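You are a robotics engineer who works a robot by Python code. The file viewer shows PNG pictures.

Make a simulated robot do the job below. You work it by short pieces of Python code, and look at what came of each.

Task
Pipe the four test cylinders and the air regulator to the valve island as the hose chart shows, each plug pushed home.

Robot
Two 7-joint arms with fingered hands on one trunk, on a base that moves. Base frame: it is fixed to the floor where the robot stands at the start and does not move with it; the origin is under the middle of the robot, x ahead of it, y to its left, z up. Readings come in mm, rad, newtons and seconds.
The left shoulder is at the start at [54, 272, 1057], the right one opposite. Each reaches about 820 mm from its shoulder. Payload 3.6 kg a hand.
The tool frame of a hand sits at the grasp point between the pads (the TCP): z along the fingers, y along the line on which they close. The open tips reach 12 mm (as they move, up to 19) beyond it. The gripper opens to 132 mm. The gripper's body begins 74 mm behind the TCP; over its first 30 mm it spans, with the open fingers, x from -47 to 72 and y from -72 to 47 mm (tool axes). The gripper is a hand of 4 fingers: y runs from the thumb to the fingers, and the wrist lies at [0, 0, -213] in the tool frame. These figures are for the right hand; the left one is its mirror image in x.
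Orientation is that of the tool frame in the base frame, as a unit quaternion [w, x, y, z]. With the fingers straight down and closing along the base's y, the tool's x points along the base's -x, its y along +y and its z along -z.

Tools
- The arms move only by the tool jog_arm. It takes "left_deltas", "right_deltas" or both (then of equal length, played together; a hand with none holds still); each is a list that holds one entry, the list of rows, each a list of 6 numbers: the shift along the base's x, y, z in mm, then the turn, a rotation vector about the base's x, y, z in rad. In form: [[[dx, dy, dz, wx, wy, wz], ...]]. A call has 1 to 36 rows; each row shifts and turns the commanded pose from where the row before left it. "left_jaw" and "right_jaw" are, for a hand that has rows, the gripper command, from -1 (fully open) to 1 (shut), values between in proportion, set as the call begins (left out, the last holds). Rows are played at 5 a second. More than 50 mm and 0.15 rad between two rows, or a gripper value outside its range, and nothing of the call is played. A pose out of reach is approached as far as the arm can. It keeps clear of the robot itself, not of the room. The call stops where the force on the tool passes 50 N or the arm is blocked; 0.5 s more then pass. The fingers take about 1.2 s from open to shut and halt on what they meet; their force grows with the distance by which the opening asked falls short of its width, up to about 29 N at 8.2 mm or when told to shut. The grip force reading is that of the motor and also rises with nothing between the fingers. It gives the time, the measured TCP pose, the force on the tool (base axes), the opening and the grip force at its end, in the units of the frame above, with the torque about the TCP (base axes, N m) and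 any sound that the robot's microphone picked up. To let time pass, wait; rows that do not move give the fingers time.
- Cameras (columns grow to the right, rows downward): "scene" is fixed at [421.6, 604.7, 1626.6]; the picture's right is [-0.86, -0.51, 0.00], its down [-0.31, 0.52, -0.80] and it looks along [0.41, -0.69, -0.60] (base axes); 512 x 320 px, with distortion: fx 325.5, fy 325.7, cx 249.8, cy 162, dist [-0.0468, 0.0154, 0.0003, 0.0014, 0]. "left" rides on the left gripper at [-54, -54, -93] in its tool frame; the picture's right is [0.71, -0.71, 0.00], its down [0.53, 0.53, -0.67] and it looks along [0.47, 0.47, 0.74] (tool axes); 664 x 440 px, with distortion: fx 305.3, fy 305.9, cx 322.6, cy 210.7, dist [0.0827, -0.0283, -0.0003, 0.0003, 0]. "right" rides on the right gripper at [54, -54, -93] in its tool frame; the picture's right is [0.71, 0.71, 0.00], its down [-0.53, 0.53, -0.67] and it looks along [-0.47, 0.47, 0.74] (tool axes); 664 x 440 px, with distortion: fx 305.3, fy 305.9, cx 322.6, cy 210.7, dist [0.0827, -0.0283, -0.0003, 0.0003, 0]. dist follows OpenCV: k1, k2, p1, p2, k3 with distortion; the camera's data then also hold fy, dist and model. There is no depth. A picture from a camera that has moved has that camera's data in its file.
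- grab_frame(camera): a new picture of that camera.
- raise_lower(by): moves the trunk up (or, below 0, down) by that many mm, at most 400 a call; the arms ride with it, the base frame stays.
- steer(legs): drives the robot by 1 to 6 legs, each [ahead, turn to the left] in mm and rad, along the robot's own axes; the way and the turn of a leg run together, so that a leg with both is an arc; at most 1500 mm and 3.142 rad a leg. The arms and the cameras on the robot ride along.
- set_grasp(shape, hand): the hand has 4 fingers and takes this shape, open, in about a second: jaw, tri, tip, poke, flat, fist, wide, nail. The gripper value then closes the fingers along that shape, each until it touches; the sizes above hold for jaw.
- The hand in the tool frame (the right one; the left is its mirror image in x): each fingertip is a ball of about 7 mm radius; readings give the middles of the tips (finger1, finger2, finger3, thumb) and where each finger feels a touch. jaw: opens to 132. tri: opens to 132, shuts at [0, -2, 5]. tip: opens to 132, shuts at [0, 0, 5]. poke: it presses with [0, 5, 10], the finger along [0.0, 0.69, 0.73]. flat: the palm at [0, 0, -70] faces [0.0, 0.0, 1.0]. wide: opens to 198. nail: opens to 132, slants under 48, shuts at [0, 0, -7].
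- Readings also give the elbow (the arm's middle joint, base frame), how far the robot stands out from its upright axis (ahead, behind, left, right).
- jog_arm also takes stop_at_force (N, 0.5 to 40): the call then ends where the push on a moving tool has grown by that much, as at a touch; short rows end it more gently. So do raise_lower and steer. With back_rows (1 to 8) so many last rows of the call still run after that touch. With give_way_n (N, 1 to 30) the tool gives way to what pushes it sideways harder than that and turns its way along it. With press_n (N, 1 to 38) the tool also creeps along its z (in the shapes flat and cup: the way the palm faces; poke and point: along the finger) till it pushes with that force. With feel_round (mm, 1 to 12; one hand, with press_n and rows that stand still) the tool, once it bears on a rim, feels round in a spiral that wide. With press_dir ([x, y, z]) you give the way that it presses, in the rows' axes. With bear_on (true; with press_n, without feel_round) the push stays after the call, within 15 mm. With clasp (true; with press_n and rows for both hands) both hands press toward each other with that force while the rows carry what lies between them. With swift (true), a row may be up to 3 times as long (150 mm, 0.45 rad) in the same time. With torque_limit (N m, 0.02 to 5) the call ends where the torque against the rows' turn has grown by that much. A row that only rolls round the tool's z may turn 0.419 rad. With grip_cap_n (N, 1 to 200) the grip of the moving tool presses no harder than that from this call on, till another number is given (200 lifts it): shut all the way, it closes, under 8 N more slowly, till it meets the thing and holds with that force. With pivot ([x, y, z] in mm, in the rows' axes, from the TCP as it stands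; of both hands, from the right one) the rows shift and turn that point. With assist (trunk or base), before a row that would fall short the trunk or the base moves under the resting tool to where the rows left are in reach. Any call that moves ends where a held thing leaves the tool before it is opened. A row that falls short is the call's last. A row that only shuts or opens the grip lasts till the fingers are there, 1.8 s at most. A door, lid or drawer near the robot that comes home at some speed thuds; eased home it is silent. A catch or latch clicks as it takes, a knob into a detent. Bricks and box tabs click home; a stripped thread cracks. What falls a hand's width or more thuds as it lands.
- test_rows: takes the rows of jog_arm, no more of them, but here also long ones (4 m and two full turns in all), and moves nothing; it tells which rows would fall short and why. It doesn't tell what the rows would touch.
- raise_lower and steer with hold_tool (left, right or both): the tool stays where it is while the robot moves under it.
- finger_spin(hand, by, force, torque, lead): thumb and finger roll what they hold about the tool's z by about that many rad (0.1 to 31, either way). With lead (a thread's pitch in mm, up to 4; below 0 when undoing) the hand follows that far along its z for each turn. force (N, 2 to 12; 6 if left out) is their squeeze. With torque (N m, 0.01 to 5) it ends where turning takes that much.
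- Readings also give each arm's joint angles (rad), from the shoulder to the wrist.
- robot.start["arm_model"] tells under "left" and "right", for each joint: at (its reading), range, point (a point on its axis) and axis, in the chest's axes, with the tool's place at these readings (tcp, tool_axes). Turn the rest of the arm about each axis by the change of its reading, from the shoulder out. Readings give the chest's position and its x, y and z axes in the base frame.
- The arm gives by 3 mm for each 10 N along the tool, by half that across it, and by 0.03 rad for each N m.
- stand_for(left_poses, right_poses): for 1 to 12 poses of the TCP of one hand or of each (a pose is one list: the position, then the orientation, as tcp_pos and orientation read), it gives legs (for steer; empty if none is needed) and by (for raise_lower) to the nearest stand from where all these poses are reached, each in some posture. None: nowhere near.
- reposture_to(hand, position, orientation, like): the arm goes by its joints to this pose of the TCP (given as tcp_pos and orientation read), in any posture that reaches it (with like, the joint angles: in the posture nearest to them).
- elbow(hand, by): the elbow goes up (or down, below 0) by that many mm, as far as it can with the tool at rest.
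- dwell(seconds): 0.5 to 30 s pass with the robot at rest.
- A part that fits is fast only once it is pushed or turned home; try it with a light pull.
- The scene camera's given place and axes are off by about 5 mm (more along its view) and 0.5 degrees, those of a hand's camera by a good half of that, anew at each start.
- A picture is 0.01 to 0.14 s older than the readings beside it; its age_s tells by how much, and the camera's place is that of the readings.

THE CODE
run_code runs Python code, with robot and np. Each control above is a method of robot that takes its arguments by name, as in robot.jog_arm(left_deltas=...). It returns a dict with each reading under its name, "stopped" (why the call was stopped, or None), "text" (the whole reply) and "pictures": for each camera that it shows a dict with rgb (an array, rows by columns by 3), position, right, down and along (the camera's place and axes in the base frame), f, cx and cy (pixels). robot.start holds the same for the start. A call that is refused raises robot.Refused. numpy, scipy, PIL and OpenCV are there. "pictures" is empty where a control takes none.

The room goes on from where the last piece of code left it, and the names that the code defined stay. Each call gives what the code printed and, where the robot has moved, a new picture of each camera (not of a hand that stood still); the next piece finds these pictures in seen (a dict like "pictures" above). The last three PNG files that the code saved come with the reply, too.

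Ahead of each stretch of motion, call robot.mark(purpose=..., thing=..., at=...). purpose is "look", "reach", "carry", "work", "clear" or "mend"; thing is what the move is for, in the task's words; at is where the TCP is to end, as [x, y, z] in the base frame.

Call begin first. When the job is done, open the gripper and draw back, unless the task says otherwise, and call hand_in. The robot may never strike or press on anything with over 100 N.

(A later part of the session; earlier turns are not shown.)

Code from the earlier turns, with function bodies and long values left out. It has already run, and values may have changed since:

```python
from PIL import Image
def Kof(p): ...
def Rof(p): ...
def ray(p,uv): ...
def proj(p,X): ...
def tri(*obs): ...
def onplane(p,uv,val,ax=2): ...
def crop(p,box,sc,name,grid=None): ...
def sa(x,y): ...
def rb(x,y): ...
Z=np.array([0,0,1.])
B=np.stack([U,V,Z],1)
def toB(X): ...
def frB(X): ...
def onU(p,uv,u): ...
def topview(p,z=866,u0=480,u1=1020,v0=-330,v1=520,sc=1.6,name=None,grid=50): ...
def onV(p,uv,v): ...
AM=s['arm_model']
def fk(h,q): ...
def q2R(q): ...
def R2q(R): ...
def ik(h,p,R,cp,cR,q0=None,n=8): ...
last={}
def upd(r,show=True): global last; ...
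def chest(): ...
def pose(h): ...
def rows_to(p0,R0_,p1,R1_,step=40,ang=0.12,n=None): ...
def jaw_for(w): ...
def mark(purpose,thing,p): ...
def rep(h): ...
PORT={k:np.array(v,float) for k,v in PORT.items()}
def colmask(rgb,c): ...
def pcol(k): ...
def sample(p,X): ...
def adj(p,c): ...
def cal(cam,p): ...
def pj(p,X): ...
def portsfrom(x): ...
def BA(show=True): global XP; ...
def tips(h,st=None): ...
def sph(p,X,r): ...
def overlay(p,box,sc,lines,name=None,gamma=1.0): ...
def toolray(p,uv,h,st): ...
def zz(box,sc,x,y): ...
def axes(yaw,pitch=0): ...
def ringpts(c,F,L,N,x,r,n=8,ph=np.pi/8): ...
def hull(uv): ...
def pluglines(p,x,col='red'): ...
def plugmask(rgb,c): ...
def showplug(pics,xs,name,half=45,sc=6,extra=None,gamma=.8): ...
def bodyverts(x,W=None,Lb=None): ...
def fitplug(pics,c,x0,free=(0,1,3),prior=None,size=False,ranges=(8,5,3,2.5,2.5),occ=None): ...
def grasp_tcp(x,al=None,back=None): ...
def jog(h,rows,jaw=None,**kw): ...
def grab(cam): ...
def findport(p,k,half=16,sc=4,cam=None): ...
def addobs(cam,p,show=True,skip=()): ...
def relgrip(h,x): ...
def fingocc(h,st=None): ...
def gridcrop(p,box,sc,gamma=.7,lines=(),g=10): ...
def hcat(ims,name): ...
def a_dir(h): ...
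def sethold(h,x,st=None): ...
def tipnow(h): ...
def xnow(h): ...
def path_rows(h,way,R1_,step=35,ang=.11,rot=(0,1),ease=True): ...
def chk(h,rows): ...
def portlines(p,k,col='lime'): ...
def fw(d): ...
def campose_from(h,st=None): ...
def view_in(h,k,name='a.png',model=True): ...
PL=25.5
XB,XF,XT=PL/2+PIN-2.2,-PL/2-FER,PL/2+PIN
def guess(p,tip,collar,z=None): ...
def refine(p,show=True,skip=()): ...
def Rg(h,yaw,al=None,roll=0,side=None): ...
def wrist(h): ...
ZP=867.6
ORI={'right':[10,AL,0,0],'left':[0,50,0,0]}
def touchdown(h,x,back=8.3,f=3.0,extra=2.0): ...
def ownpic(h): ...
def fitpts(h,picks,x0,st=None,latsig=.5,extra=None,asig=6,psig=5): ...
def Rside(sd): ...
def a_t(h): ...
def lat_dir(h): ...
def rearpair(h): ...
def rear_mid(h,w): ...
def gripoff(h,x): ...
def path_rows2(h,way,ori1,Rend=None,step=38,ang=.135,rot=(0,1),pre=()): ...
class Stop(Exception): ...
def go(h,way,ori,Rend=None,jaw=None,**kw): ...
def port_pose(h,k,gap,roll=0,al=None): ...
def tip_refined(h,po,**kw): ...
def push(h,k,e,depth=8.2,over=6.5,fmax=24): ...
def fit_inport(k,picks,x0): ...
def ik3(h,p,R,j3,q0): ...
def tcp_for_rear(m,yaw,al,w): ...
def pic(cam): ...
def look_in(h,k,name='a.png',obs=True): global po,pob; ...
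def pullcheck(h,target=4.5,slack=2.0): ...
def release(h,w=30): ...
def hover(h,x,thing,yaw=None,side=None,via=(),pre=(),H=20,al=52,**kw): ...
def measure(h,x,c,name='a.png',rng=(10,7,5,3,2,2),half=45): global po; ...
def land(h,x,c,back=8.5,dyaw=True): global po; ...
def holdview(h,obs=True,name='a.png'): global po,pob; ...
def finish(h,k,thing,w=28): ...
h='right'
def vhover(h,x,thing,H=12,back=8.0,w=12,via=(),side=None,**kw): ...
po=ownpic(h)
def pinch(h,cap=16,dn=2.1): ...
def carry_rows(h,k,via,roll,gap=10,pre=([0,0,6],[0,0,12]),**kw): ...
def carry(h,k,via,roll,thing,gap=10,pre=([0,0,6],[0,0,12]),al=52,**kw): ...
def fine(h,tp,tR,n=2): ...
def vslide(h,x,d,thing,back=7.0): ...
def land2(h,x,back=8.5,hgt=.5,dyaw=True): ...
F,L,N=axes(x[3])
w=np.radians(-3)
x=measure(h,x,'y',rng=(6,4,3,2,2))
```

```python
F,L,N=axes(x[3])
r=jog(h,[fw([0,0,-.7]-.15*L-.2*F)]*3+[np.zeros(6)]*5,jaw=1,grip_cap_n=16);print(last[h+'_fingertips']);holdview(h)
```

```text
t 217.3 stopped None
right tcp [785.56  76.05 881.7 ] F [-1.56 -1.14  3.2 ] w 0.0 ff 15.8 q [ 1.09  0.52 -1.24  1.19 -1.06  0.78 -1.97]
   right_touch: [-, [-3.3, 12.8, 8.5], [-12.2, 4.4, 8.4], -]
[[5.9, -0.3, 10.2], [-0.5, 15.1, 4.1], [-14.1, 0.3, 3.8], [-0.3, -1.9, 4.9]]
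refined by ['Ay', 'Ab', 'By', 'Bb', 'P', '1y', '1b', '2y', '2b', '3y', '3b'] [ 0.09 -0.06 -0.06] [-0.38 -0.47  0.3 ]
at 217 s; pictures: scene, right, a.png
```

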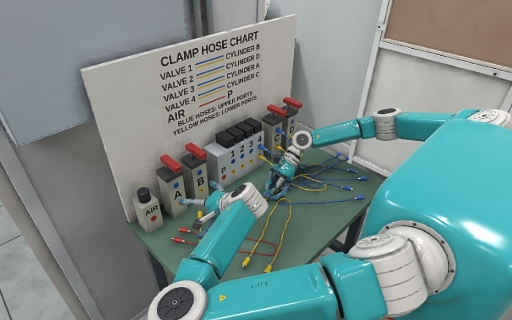

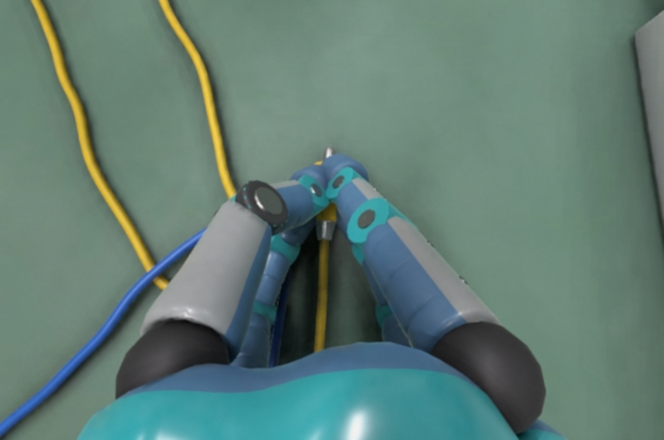

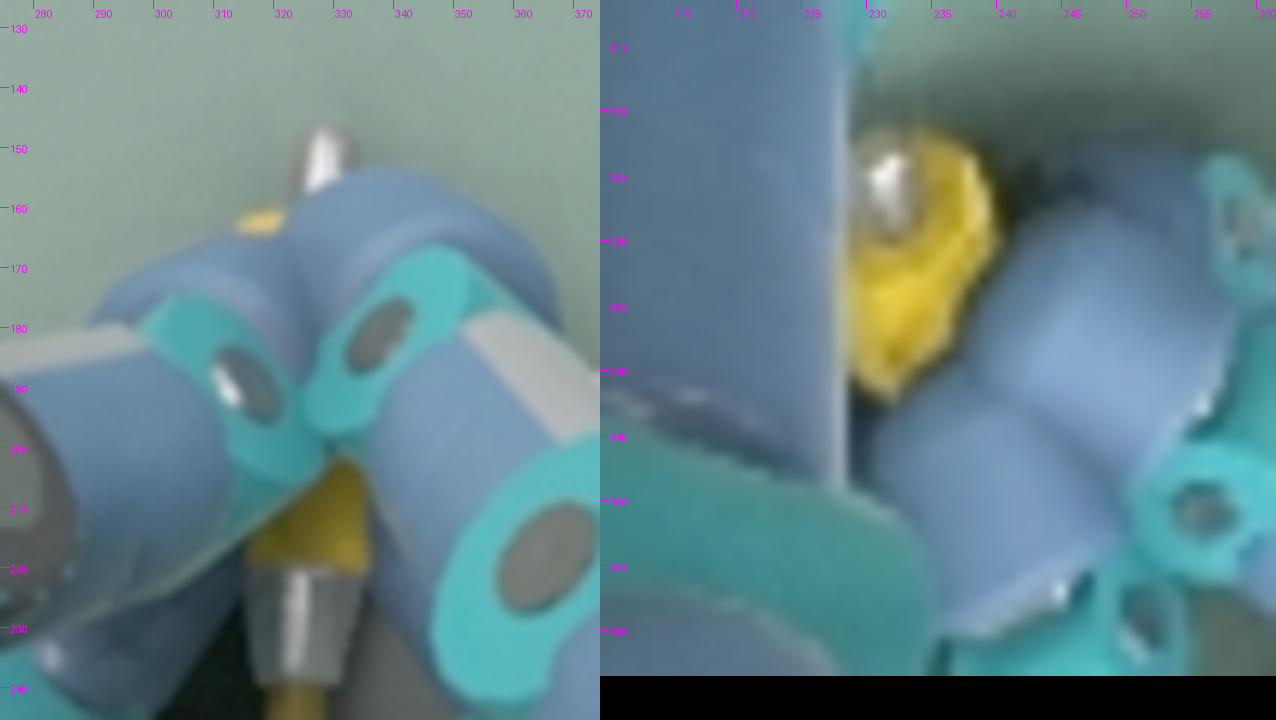

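```python
x0=x.copy();x0[:3]+=pose(h)[0]*[1,1,0]-np.array([787.75,78.7,0]);
xh,res=fitpts(h,[(po,XT,(328.6,146.6),.7),(po,XF,(324.6,239.3),.7),(po,-PL/2,(325,221),1.5)],[786.5,81.5,ZP,90,0],asig=3,psig=2);print(xh,res)
sethold(h,xh)
carry(h,'2y',[[800,76,925]],0,'yellow hose plug to valve 2 lower port',gap=9,pre=([0,0,6],[0,0,10]),rot=(0,.8))
look_in(h,'2y');print(PORT['2y']-tip_refined(h,po))
```

```text
[785.88  80.51 868.37  89.47   0.89] [-0.    0.17  0.04 -0.53  0.23  0.66  0.15 -0.18  0.3  -0.31 -0.49  0.39]
held tip [ 5.27 -3.36 29.04] axis [ 0.47 -0.41  0.78]
18 rows
t 221.5 stopped None
right tcp [898.24  58.95 920.9 ] F [ 0.39 -0.31 -0.4 ] w 0.0 ff 11.4 q [ 1.29  0.3  -1.38  1.29 -2.73  1.18  0.7 ]
   right_touch: [-, [-3.9, 12.5, 8.3], [-12.9, 5.4, 8.8], -]
err [ 0.02  0.05 -3.02] [-0.15  0.27 -0.11]
model tip-port [-9.04 -0.04 -3.15] angles [-0.11 -0.27] [[5.9, -0.3, 10.2], [-0.5, 15.1, 4.1], [-14.1, 0.3, 3.8], [-0.3, -3.1, 5.0]]
refined by ['Ay', 'Ab', 'By', 'Bb', 'P', '1y', '1b', '2y', '2b', '3b'] [ 0.08 -0.04 -0.05] [-0.34 -0.46  0.23]
refined by ['P', '1y', '1b', '2y', '2b', '3y', '3b'] [-0.01 -0.01  0.1 ] [-0.49 -1.41 -0.45]
[ 7.78 -0.5   2.49]
at 222 s; pictures: scene, right, a.png
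```

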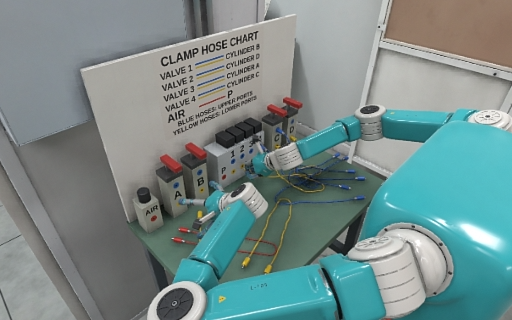

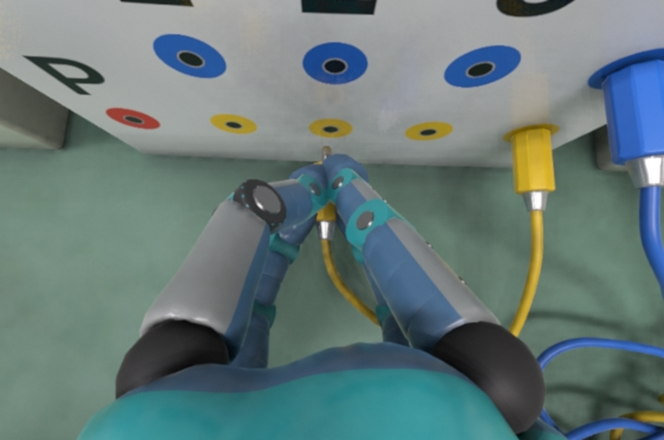

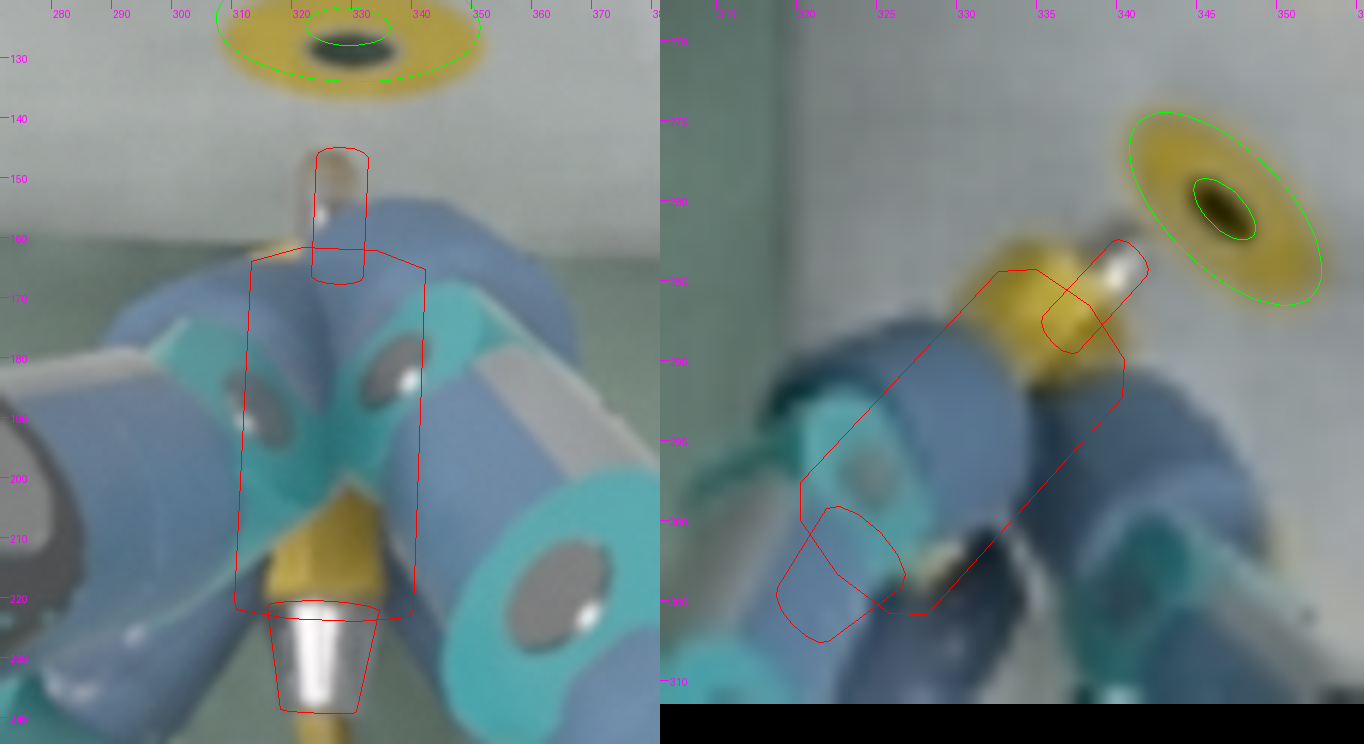

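```python
push(h,'2y',np.array([7.8,-1.3,2.8]),over=8.5,fmax=22);look_in(h,'2y')
```

```text
t 223.6 stopped None
right tcp [916.    59.12 924.6 ] F [-15.29  -3.97   0.6 ] w 0.2 ff 16.6 q [ 1.35  0.29 -1.43  1.2  -2.64  1.09  0.7 ]
   right_touch: [-, [-3.5, 12.6, 8.4], [-12.9, 3.6, 9.1], -]
   heard: snap
tip-port [8.59 0.08 0.32] torque [0.0, 0.14, -0.06] [[4.9, 0.1, 10.5], [0.0, 14.9, 3.3], [-14.1, 0.3, 3.8], [0.5, -2.2, 4.8]]
model tip-port [8.59 0.08 0.32] angles [-0.2  -0.79] [[4.9, 0.1, 10.5], [0.0, 14.9, 3.3], [-14.1, 0.3, 3.8], [0.5, -2.2, 4.8]]
refined by ['Ay', 'Ab', 'By', 'Bb', 'P', '1y', '1b', '2b'] [ 0.06  0.28 -0.03] [ 0.73 -0.43 -0.46]
at 224 s; pictures: scene, right, a.png
```

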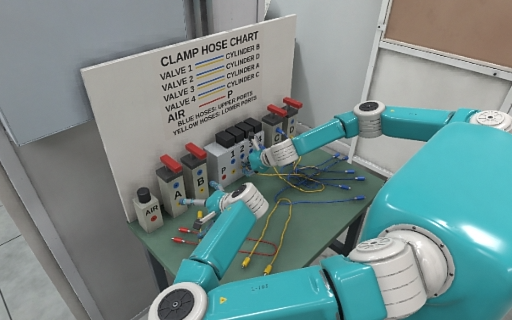

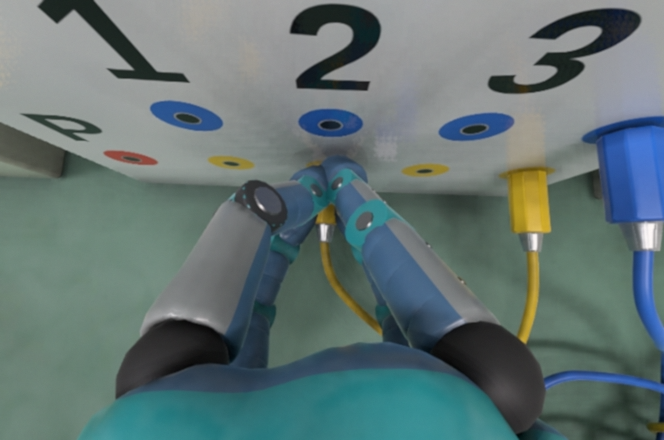

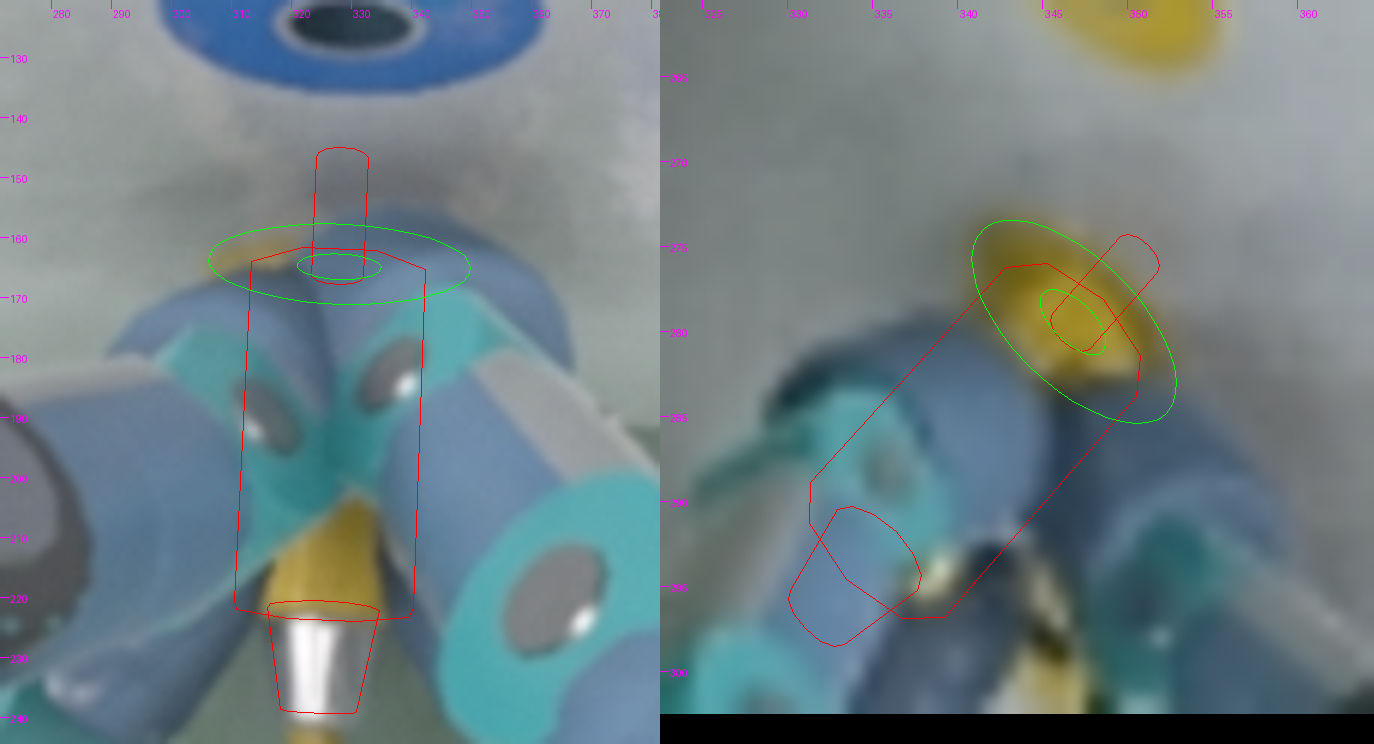

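```python
finish(h,'2y','yellow hose plug in valve 2')
ps=pic('scene');topview(ps,z=866,u0=530,u1=950,v0=-380,v1=430,sc=1.9,name='a.png')
gridcrop(ps,(260,125,380,210),12).save('b.png')
```

```text
t 224.8 stopped None
right tcp [915.31  56.66 925.8 ] F [ 4.92  1.72 -0.2 ] w 0.2 ff 16.1 q [ 1.35  0.3  -1.44  1.24 -2.66  1.11  0.72]
   right_touch: [-, [-4.3, 13.1, 7.7], [-13.3, 4.0, 9.3], -]
PULL 4.922302495209035 moved [-0.69 -2.46  1.2 ]
t 226.5 stopped None
right tcp [913.44  56.68 924.8 ] F [-2.   0.5 -0.6] w 28.4 ff 0.0 q [ 1.35  0.3  -1.44  1.23 -2.66  1.11  0.72]
   right_touch: [[25.1, -3.8, 9.2], -, -, [3.9, -21.0, 13.3]]
at 227 s; pictures: scene, right, a.png, b.png
```

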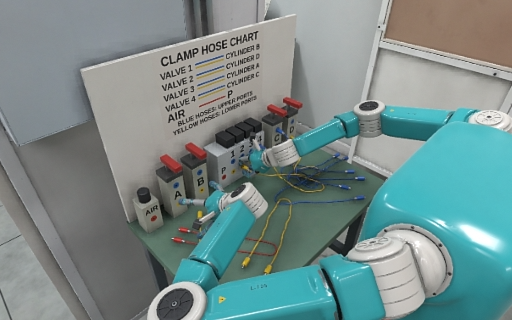

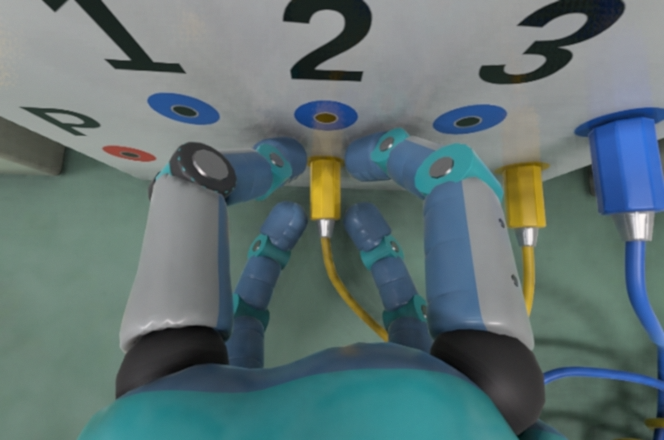

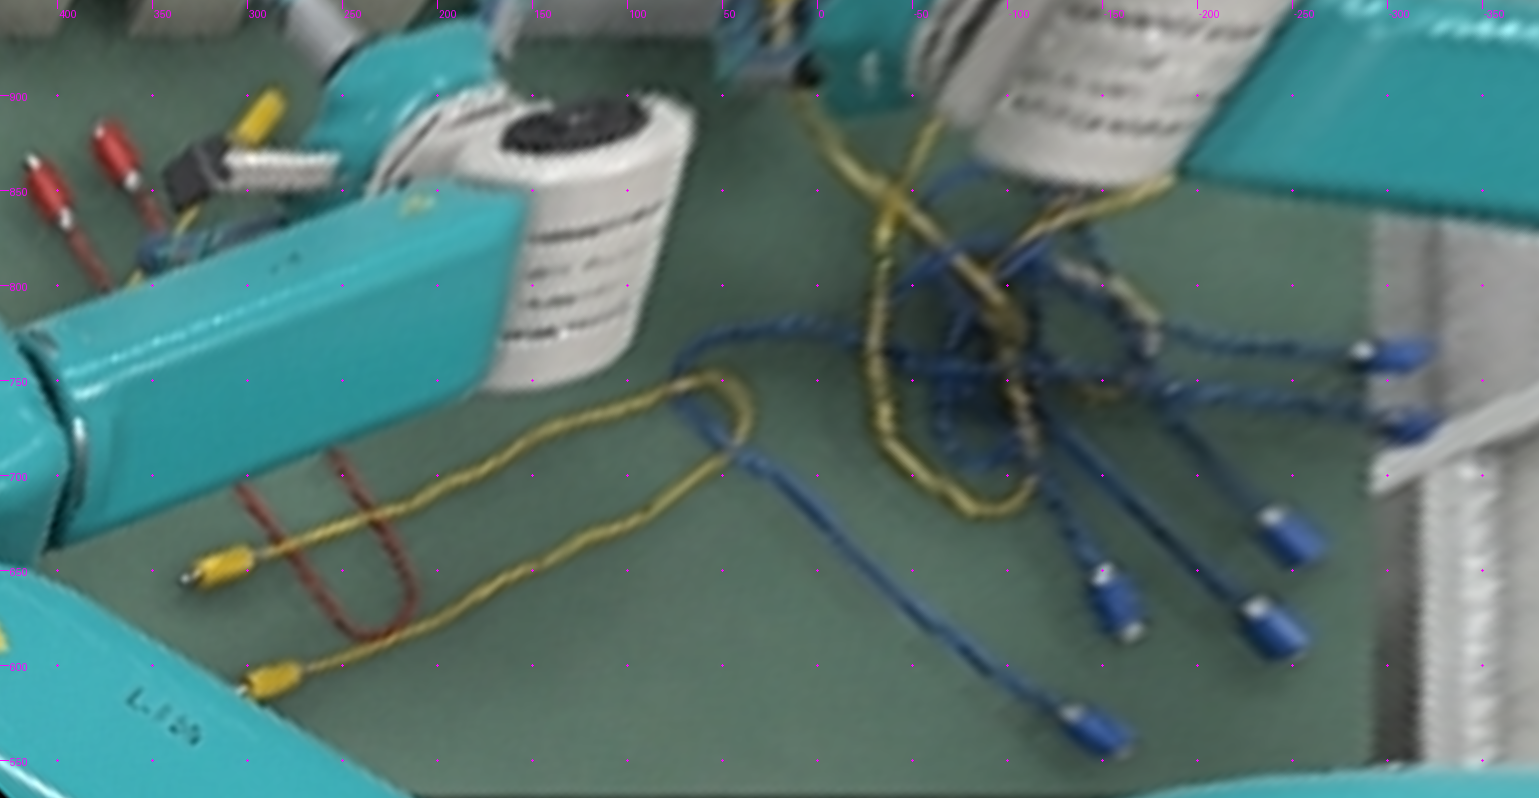

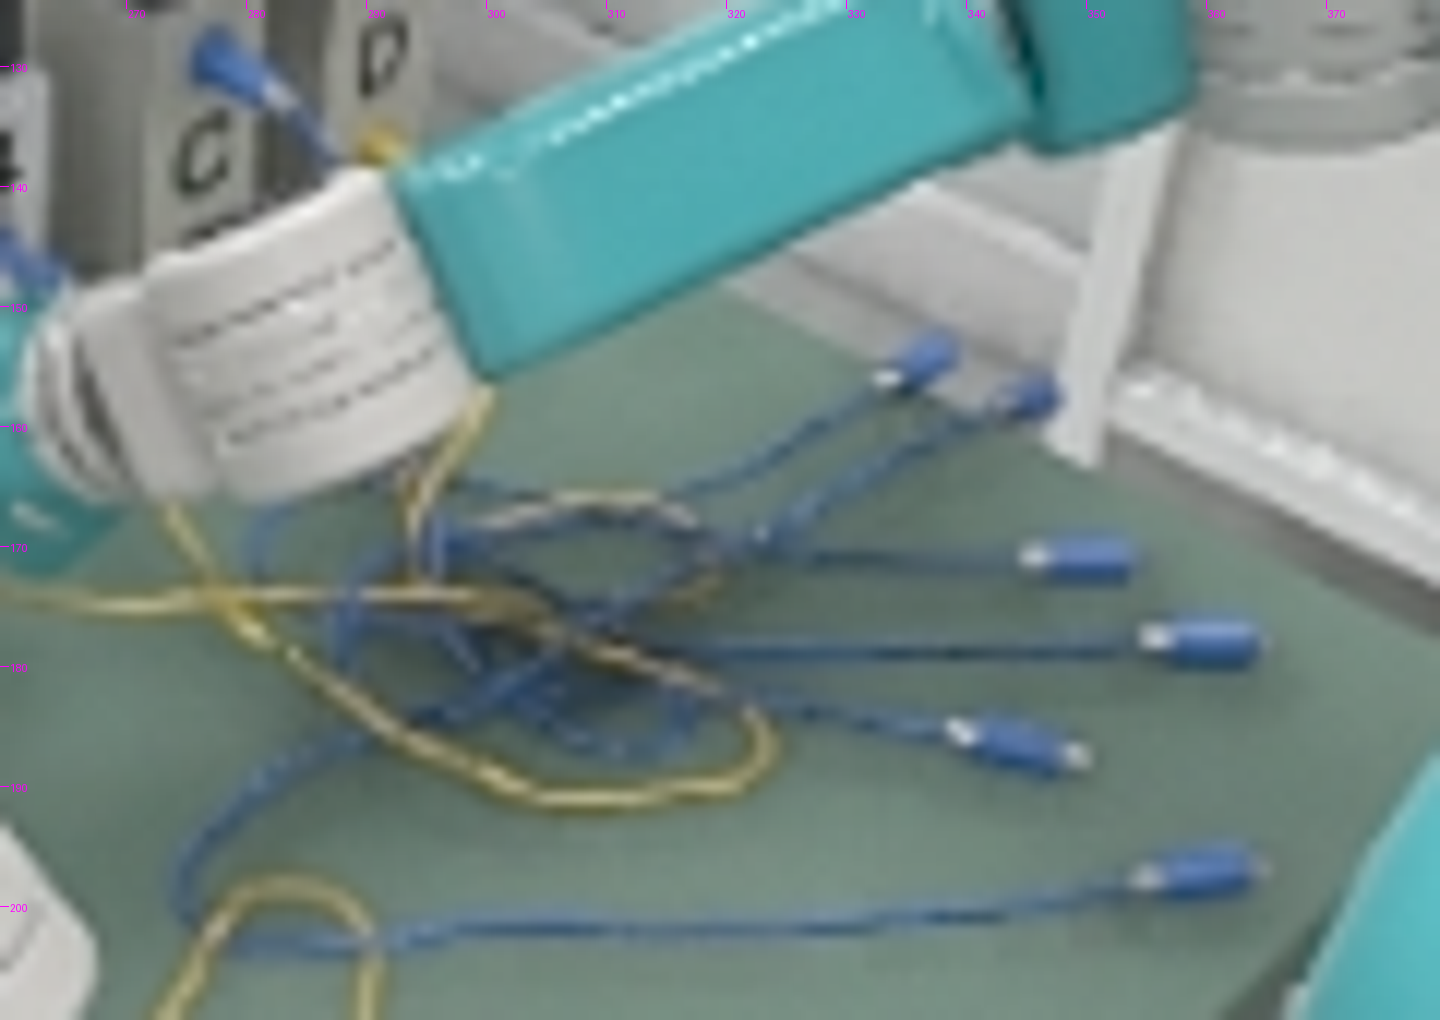

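```python
xa,d=guess(ps,(341.3,152.2),(332.3,156.6));print(xa,d)
xa=fitplug([ps],'b',xa,ranges=(2,2,1.5))[0];print(xa)
xb=fitplug([ps],'b',[725,-312,ZP,-95,0],ranges=(2,2,1.5))[0];print(xb)
gridcrop(ps,(325,145,355,167),36,g=5,lines=pluglines(ps,xa)+pluglines(ps,xb)).save('a.png')
print(AM['right']['range'])
x=np.array([763,-306,ZP,-88,0.]);g=grasp_tcp(x,al=52,back=8.3)
p,R=pose(h);zt=R[:,2]
for side in(-90,0):
    rows=path_rows2(h,[[820,30,990],[770,-130,1010],[763,-270,985],g+[0,0,60]],[-88,52,0,side],pre=[-8*zt+[0,0,3],-18*zt+[0,0,6]],rot=(.1,.95))
    print(side,len(rows),robot.test_rows(right_deltas=[[list(map(float,r)) for r in rows]])['text'][:500])
    q,e,el=ik(h,frB(g),B@Rg(h,-88,52,0,side),*chest(),q0=np.array(last[h+'_joint angles']),n=6);print(q,e,toB(el))
```

```text
[ 761.37 -303.88  867.6   -99.11    0.  ] 52.9599356789021
[ 761.37 -303.88  867.6   -99.11    0.  ]
[ 725.  -312.   867.6  -95.     0. ]
[[-1.15192, 2.96706], [-0.40143, 2.56563], [-2.56563, 2.56563], [0.03491, 2.51327], [-2.86234, 2.86234], [-2.00713, 2.00713], [-3.00197, 3.00197]]
-90 18 every row is in reach
right fingertips at the last pose, as now bent (base frame): [[642.0, -496.0, 951.0], [645.0, -479.0, 927.0], [674.0, -487.0, 927.0], [669.0, -503.0, 950.0]]
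[ 1.29  1.21 -1.88  1.69  1.08 -1.64 -1.22] 0.0026904003212149916 [ 616.79 -298.72 1206.43]
0 28 right hand would fall short: row 23, 24, 25, 26 (row 23: joint 6, 7 at its end (1 is at the shoulder); short by 8.0 mm and 0.07 rad; another posture of the arm reaches the last pose; with assist the robot looks for a place from which the rows are in reach)
right fingertips at the last pose, as now bent (base frame): [[646.0, -479.0, 928.0], [674.0, -486.0, 927.0], [669.0, -504.0, 950.0], [641.0, -496.0, 950.0]]
[ 0.46 -0.07  0.6   1.67 -1.15 -1.61 -1.3 ] 0.002250543630655785 [490.4  -70.52 920.67]
at 227 s; pictures: scene, a.png
```

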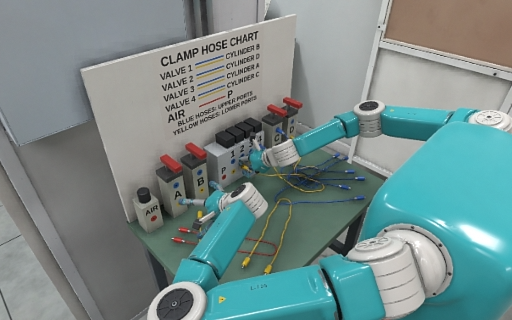

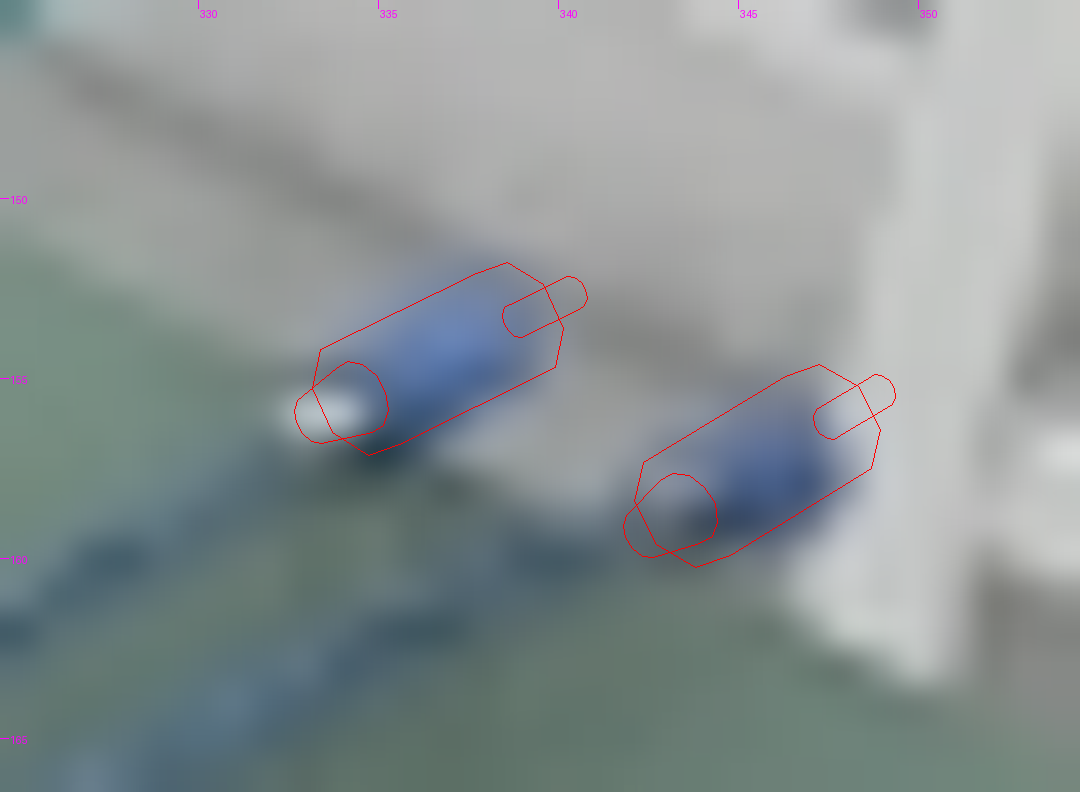

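```python
x=np.array([762,-304,ZP,-92,0.])
hover(h,x,'blue hose plug (for cylinder D)',pre=[-8*zt+[0,0,3],-18*zt+[0,0,6]],via=[[820,30,990],[770,-130,1010],[763,-270,985]],H=60,rot=(.1,.95))
p1=ownpic(h);ps=pic('scene')
Image.fromarray(p1['rgb']).resize((1328,880),Image.BICUBIC).save('a.png')
gridcrop(p1,(270,150,430,280),8,gamma=.8).save('b.png')
```

```text
18 rows
t 230.5 stopped None
right tcp [ 761.64 -300.36  941.8 ] F [ 0.1   0.03 -0.2 ] w 29.6 ff 0.0 q [ 1.62  0.74 -1.99  1.51 -1.77  1.72  1.91]
err [-0.5  -0.41 -0.86] [-0.05  0.15  0.18]
at 231 s; pictures: scene, right, a.png, b.png
```

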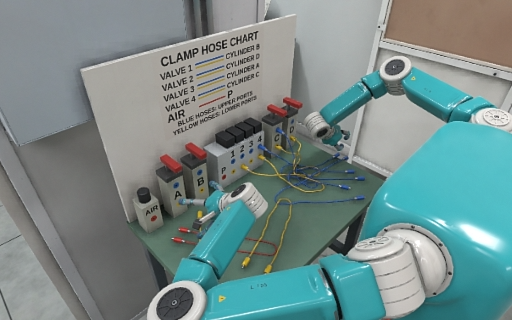

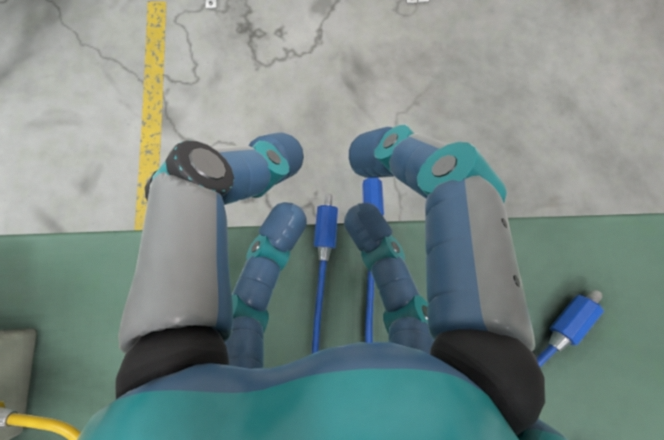

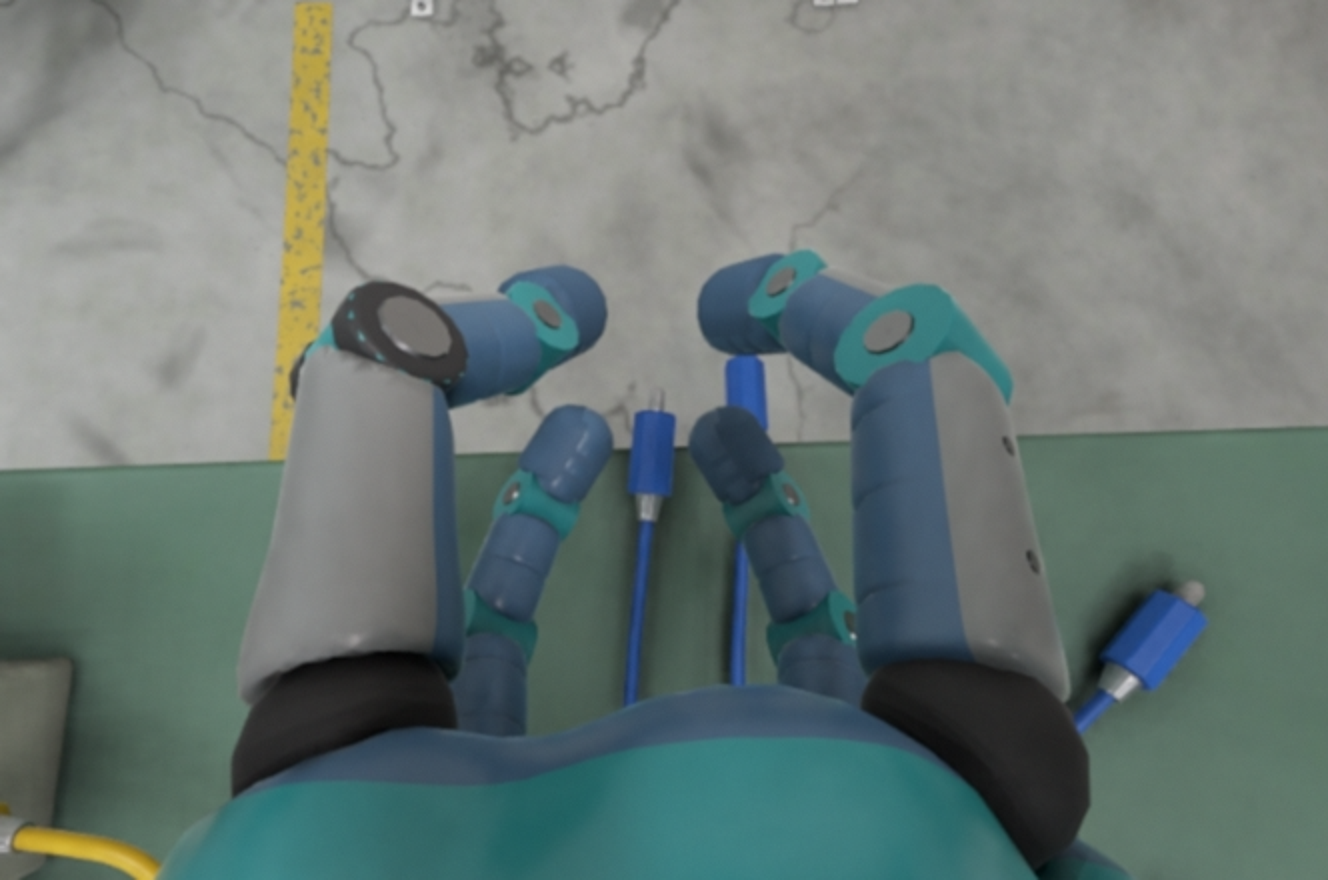

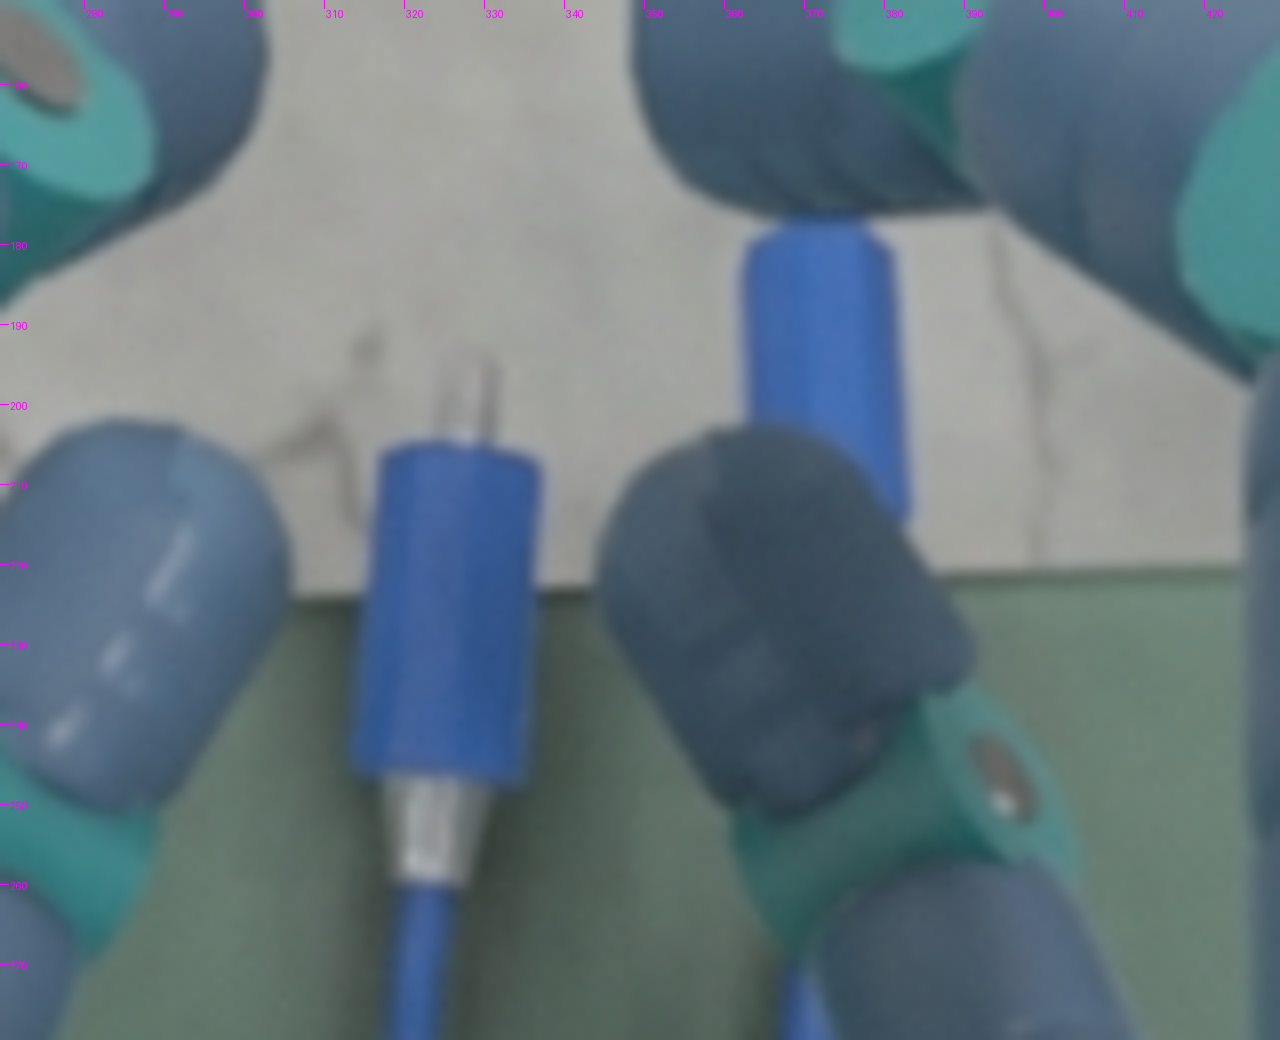

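```python
xa,d=guess(p1,(328.6,193),(323,259.6));print(xa,d)
f=fitplug([p1],'b',xa,ranges=(3,2,2));print(f)
f2=fitplug([p1],'b',f[0],free=(0,1,2,3,4),ranges=(2,2),prior=[15,15,15,15,15]);print(f2)
print('edge',toB(onplane(p1,(310,224.3),861)),toB(onplane(p1,(420,220.3),861)))
showplug([p1,ps],[f[0],f2[0]],'a.png',half=35)
```

```text
[ 760.78 -297.54  867.6   -96.53    0.  ] 43.17540277543341
(array([ 760.91, -297.74,  867.6 ,  -96.39,    0.  ]), 64, 0.3)
(array([ 760.84, -298.03,  865.64,  -96.53,  -25.24]), 65, 0.18)
edge [ 771.07 -300.57  861.  ] [ 698.1  -301.27  861.  ]
at 231 s; pictures: a.png
```

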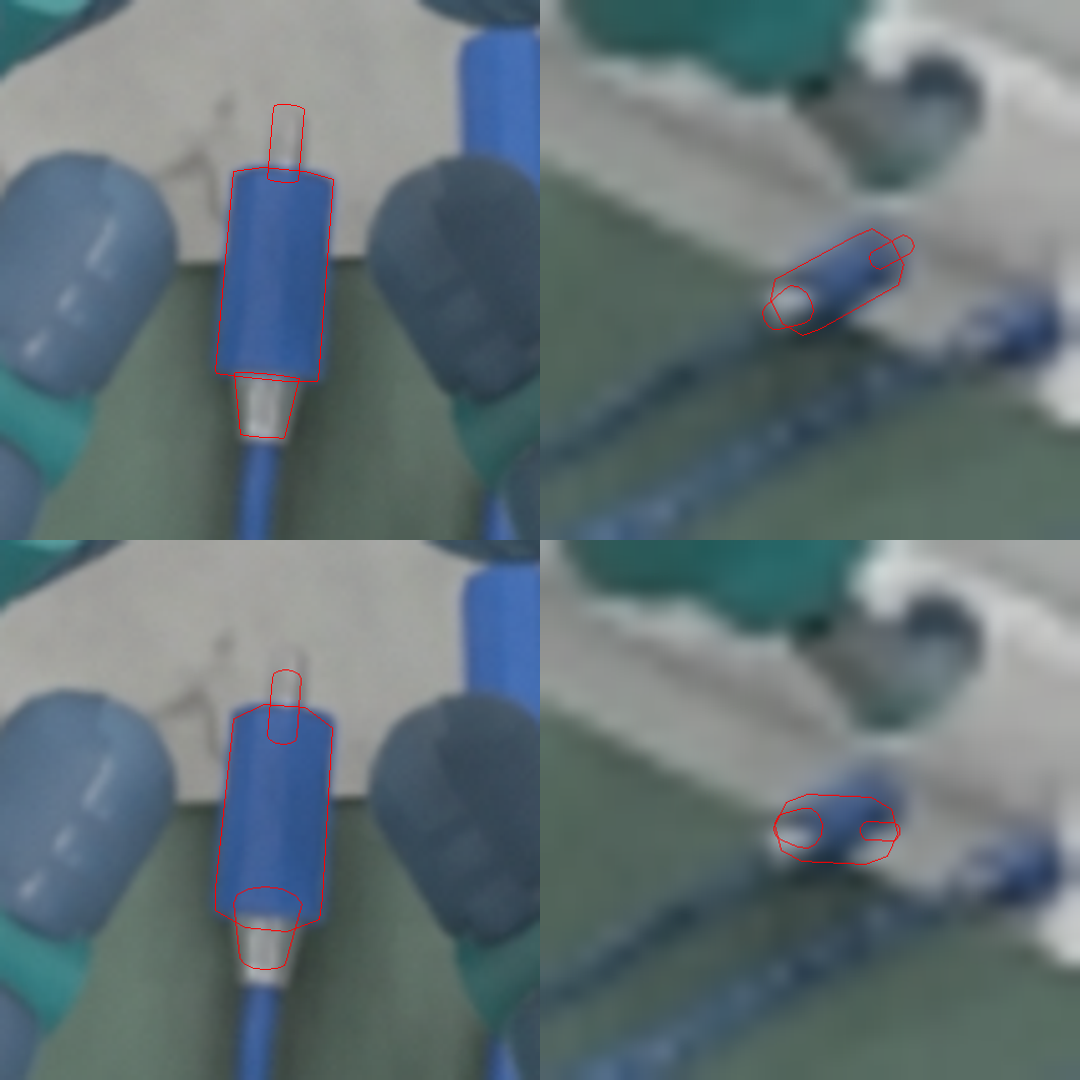

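```python
x=f[0]
def land3(h,x,c,back=8.6,lat=-.6,hgt=1.0,name='a.png',zp=None):
    o,m,M=gripoff(h,x);sg=1 if h=='right' else -1
    d=M@np.array([-back-o[0],sg*lat-o[1],0]);dz=m[2]-hgt
    p,R=pose(h);Lh=R@lat_dir(h);yh=np.degrees(np.arctan2(-Lh[0],Lh[1]));dy=((x[3]-yh+180)%360-180)
    if abs(dy)<1.5:dy=0.
    d=d+np.radians(dy)*np.cross(Z,p-rear_mid(h,last[h+'_grip_width']))
    zs=[]
    rem=dz
    for s_ in (1.5,3.5,7,12,16,20,20,20,20):
        if rem<=.01:break
        a=min(s_,rem) if rem-s_>1.5 else rem;zs.append(a);rem-=a
    zs=zs[::-1] or [dz];k=max(1,len(zs)-2,int(np.ceil(abs(dy)/6)))
    while len(zs)<k:zs=[0]+zs
    rows=[np.r_[frB(d/k*(i<k)+[0,0,-z_]),0,0,np.radians(dy)/k*(i<k)] for i,z_ in enumerate(zs)]+[np.zeros(6)]
    mark('reach',{'y':'yellow','b':'blue','r':'red'}[c]+' hose plug',p+d-[0,0,dz])
    jog(h,rows);ORI[h][0]+=dy
    x=measure(h,x,c,rng=(4,3,2,2),half=36,name=name);o,m,M=gripoff(h,x);print('height',m[2]);return x
x=land3(h,x,'b')
```

```text
t 232.0 stopped None
right tcp [ 759.55 -293.67  883.2 ] F [ 0.13 -0.9   1.4 ] w 29.6 ff 0.0 q [ 1.5   0.63 -1.99  1.34 -1.76  1.69  1.95]
plug (array([ 761.39, -297.09,  867.6 ,  -95.04,    0.  ]), 51, 0.4) offset [-7.61 -2.04  1.88] hand yaw -96.57051138195379
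height 0.37535632431968224
at 232 s; pictures: scene, right, a.png
```

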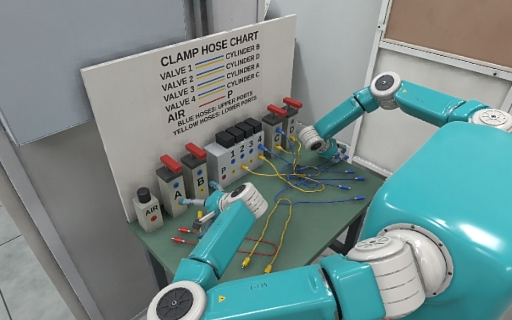

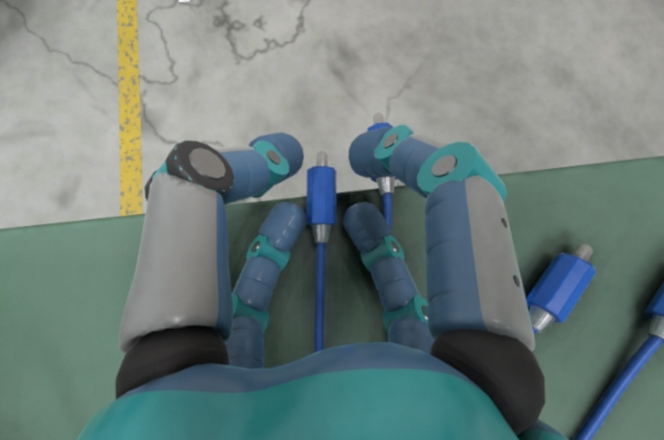

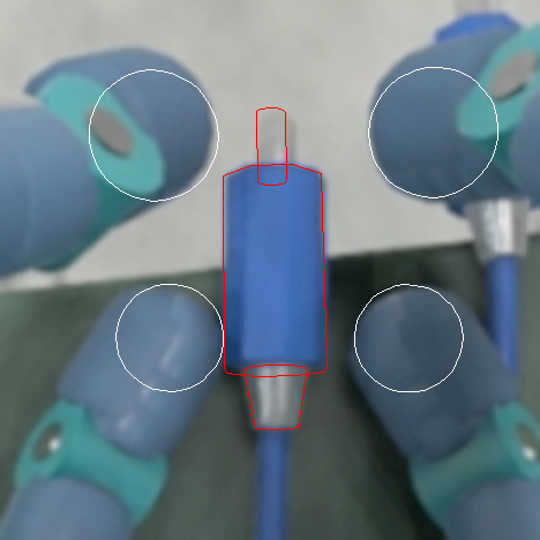

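```python
def nudge_pinch(h,x,back=8.6,lat=-.8,dn=2.1,pre_dn=.7):
    o,m,M=gripoff(h,x);sg=1 if h=='right' else -1
    d=M@np.array([-back-o[0],sg*lat-o[1],0])
    if np.linalg.norm(d)>.7 or pre_dn>.3: jog(h,[fw(d*.85+[0,0,-pre_dn])])
    pinch(h,dn=dn)
nudge_pinch(h,x);holdview(h,obs=False)
```

```text
t 232.4 stopped None
right tcp [ 761.4  -292.45  884.3 ] F [-0.31 -0.39  1.7 ] w 29.6 ff 0.1 q [ 1.5   0.62 -1.99  1.33 -1.76  1.69  1.95]
t 235.2 stopped None
right tcp [ 760.68 -291.3   883.3 ] F [-0.94  1.2   3.7 ] w 0.0 ff 15.9 q [ 1.5   0.62 -1.99  1.33 -1.76  1.69  1.95]
   right_touch: [-, [-2.8, 15.7, 10.2], [-4.7, 1.8, 9.5], -]
[[7.6, 0.5, 8.2], [0.0, 17.7, 6.2], [-7.6, 0.2, 9.7], [-0.2, -1.0, 5.3]]
at 235 s; pictures: scene, right, a.png
```

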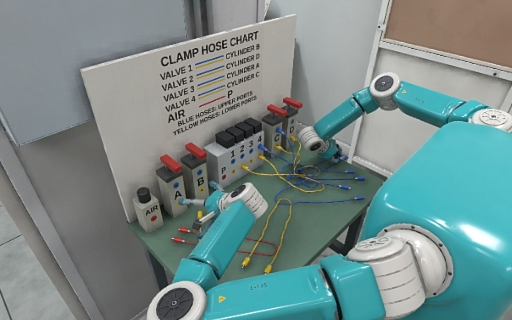

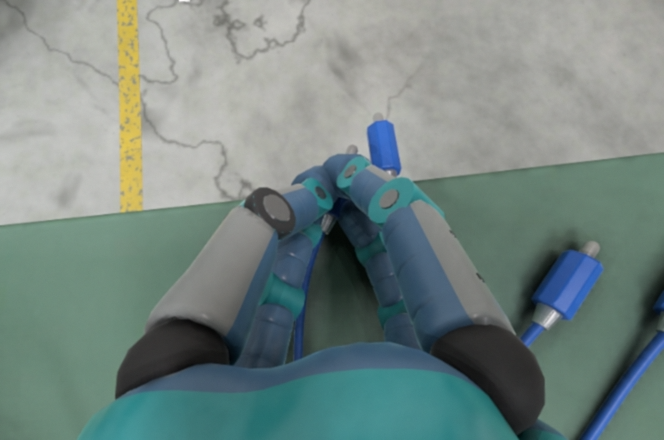

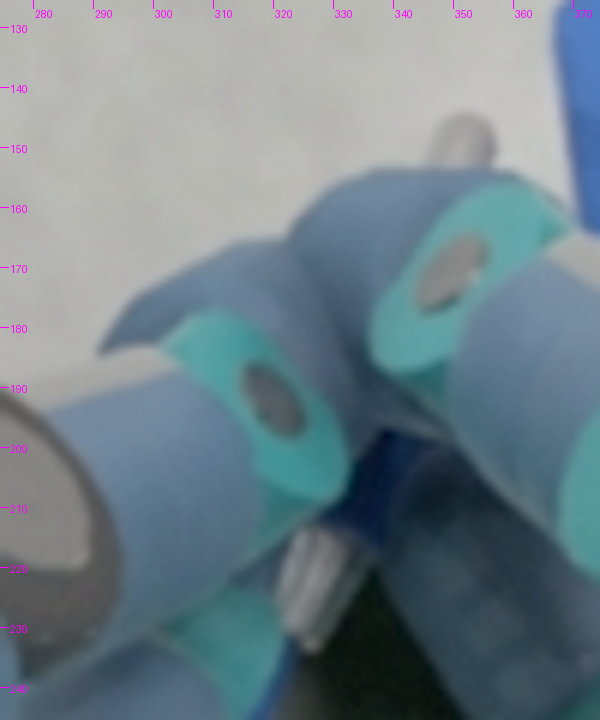

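```python
F,L,N=axes(x[3]);mark('mend','blue hose plug, pinch anew',pose(h)[0])
r=jog(h,[fw([0,0,1.5]-.6*L)]*2+[np.zeros(6)],jaw=jaw_for(30))
x=measure(h,x,'b',rng=(10,6,4,3,2,2),half=36);relgrip(h,x)
```

```text
t 236.3 stopped None
right tcp [ 759.95 -292.84  883.3 ] F [ 0.79 -0.62 -0.1 ] w 31.3 ff 0.1 q [ 1.5   0.63 -1.99  1.34 -1.76  1.69  1.95]
plug (array([ 757.58, -298.15,  867.6 , -108.65,    0.  ]), 53, 0.25) offset [-10.06  -0.37   1.98] hand yaw -96.57051138195379
tips rel plug (along,left,up)
 [[ 10.26 -10.68  23.5 ]
 [ -7.76 -16.15   0.12]
 [-16.09  15.69   0.08]
 [  4.37  17.57  24.07]]
at 236 s; pictures: scene, right, a.png
```

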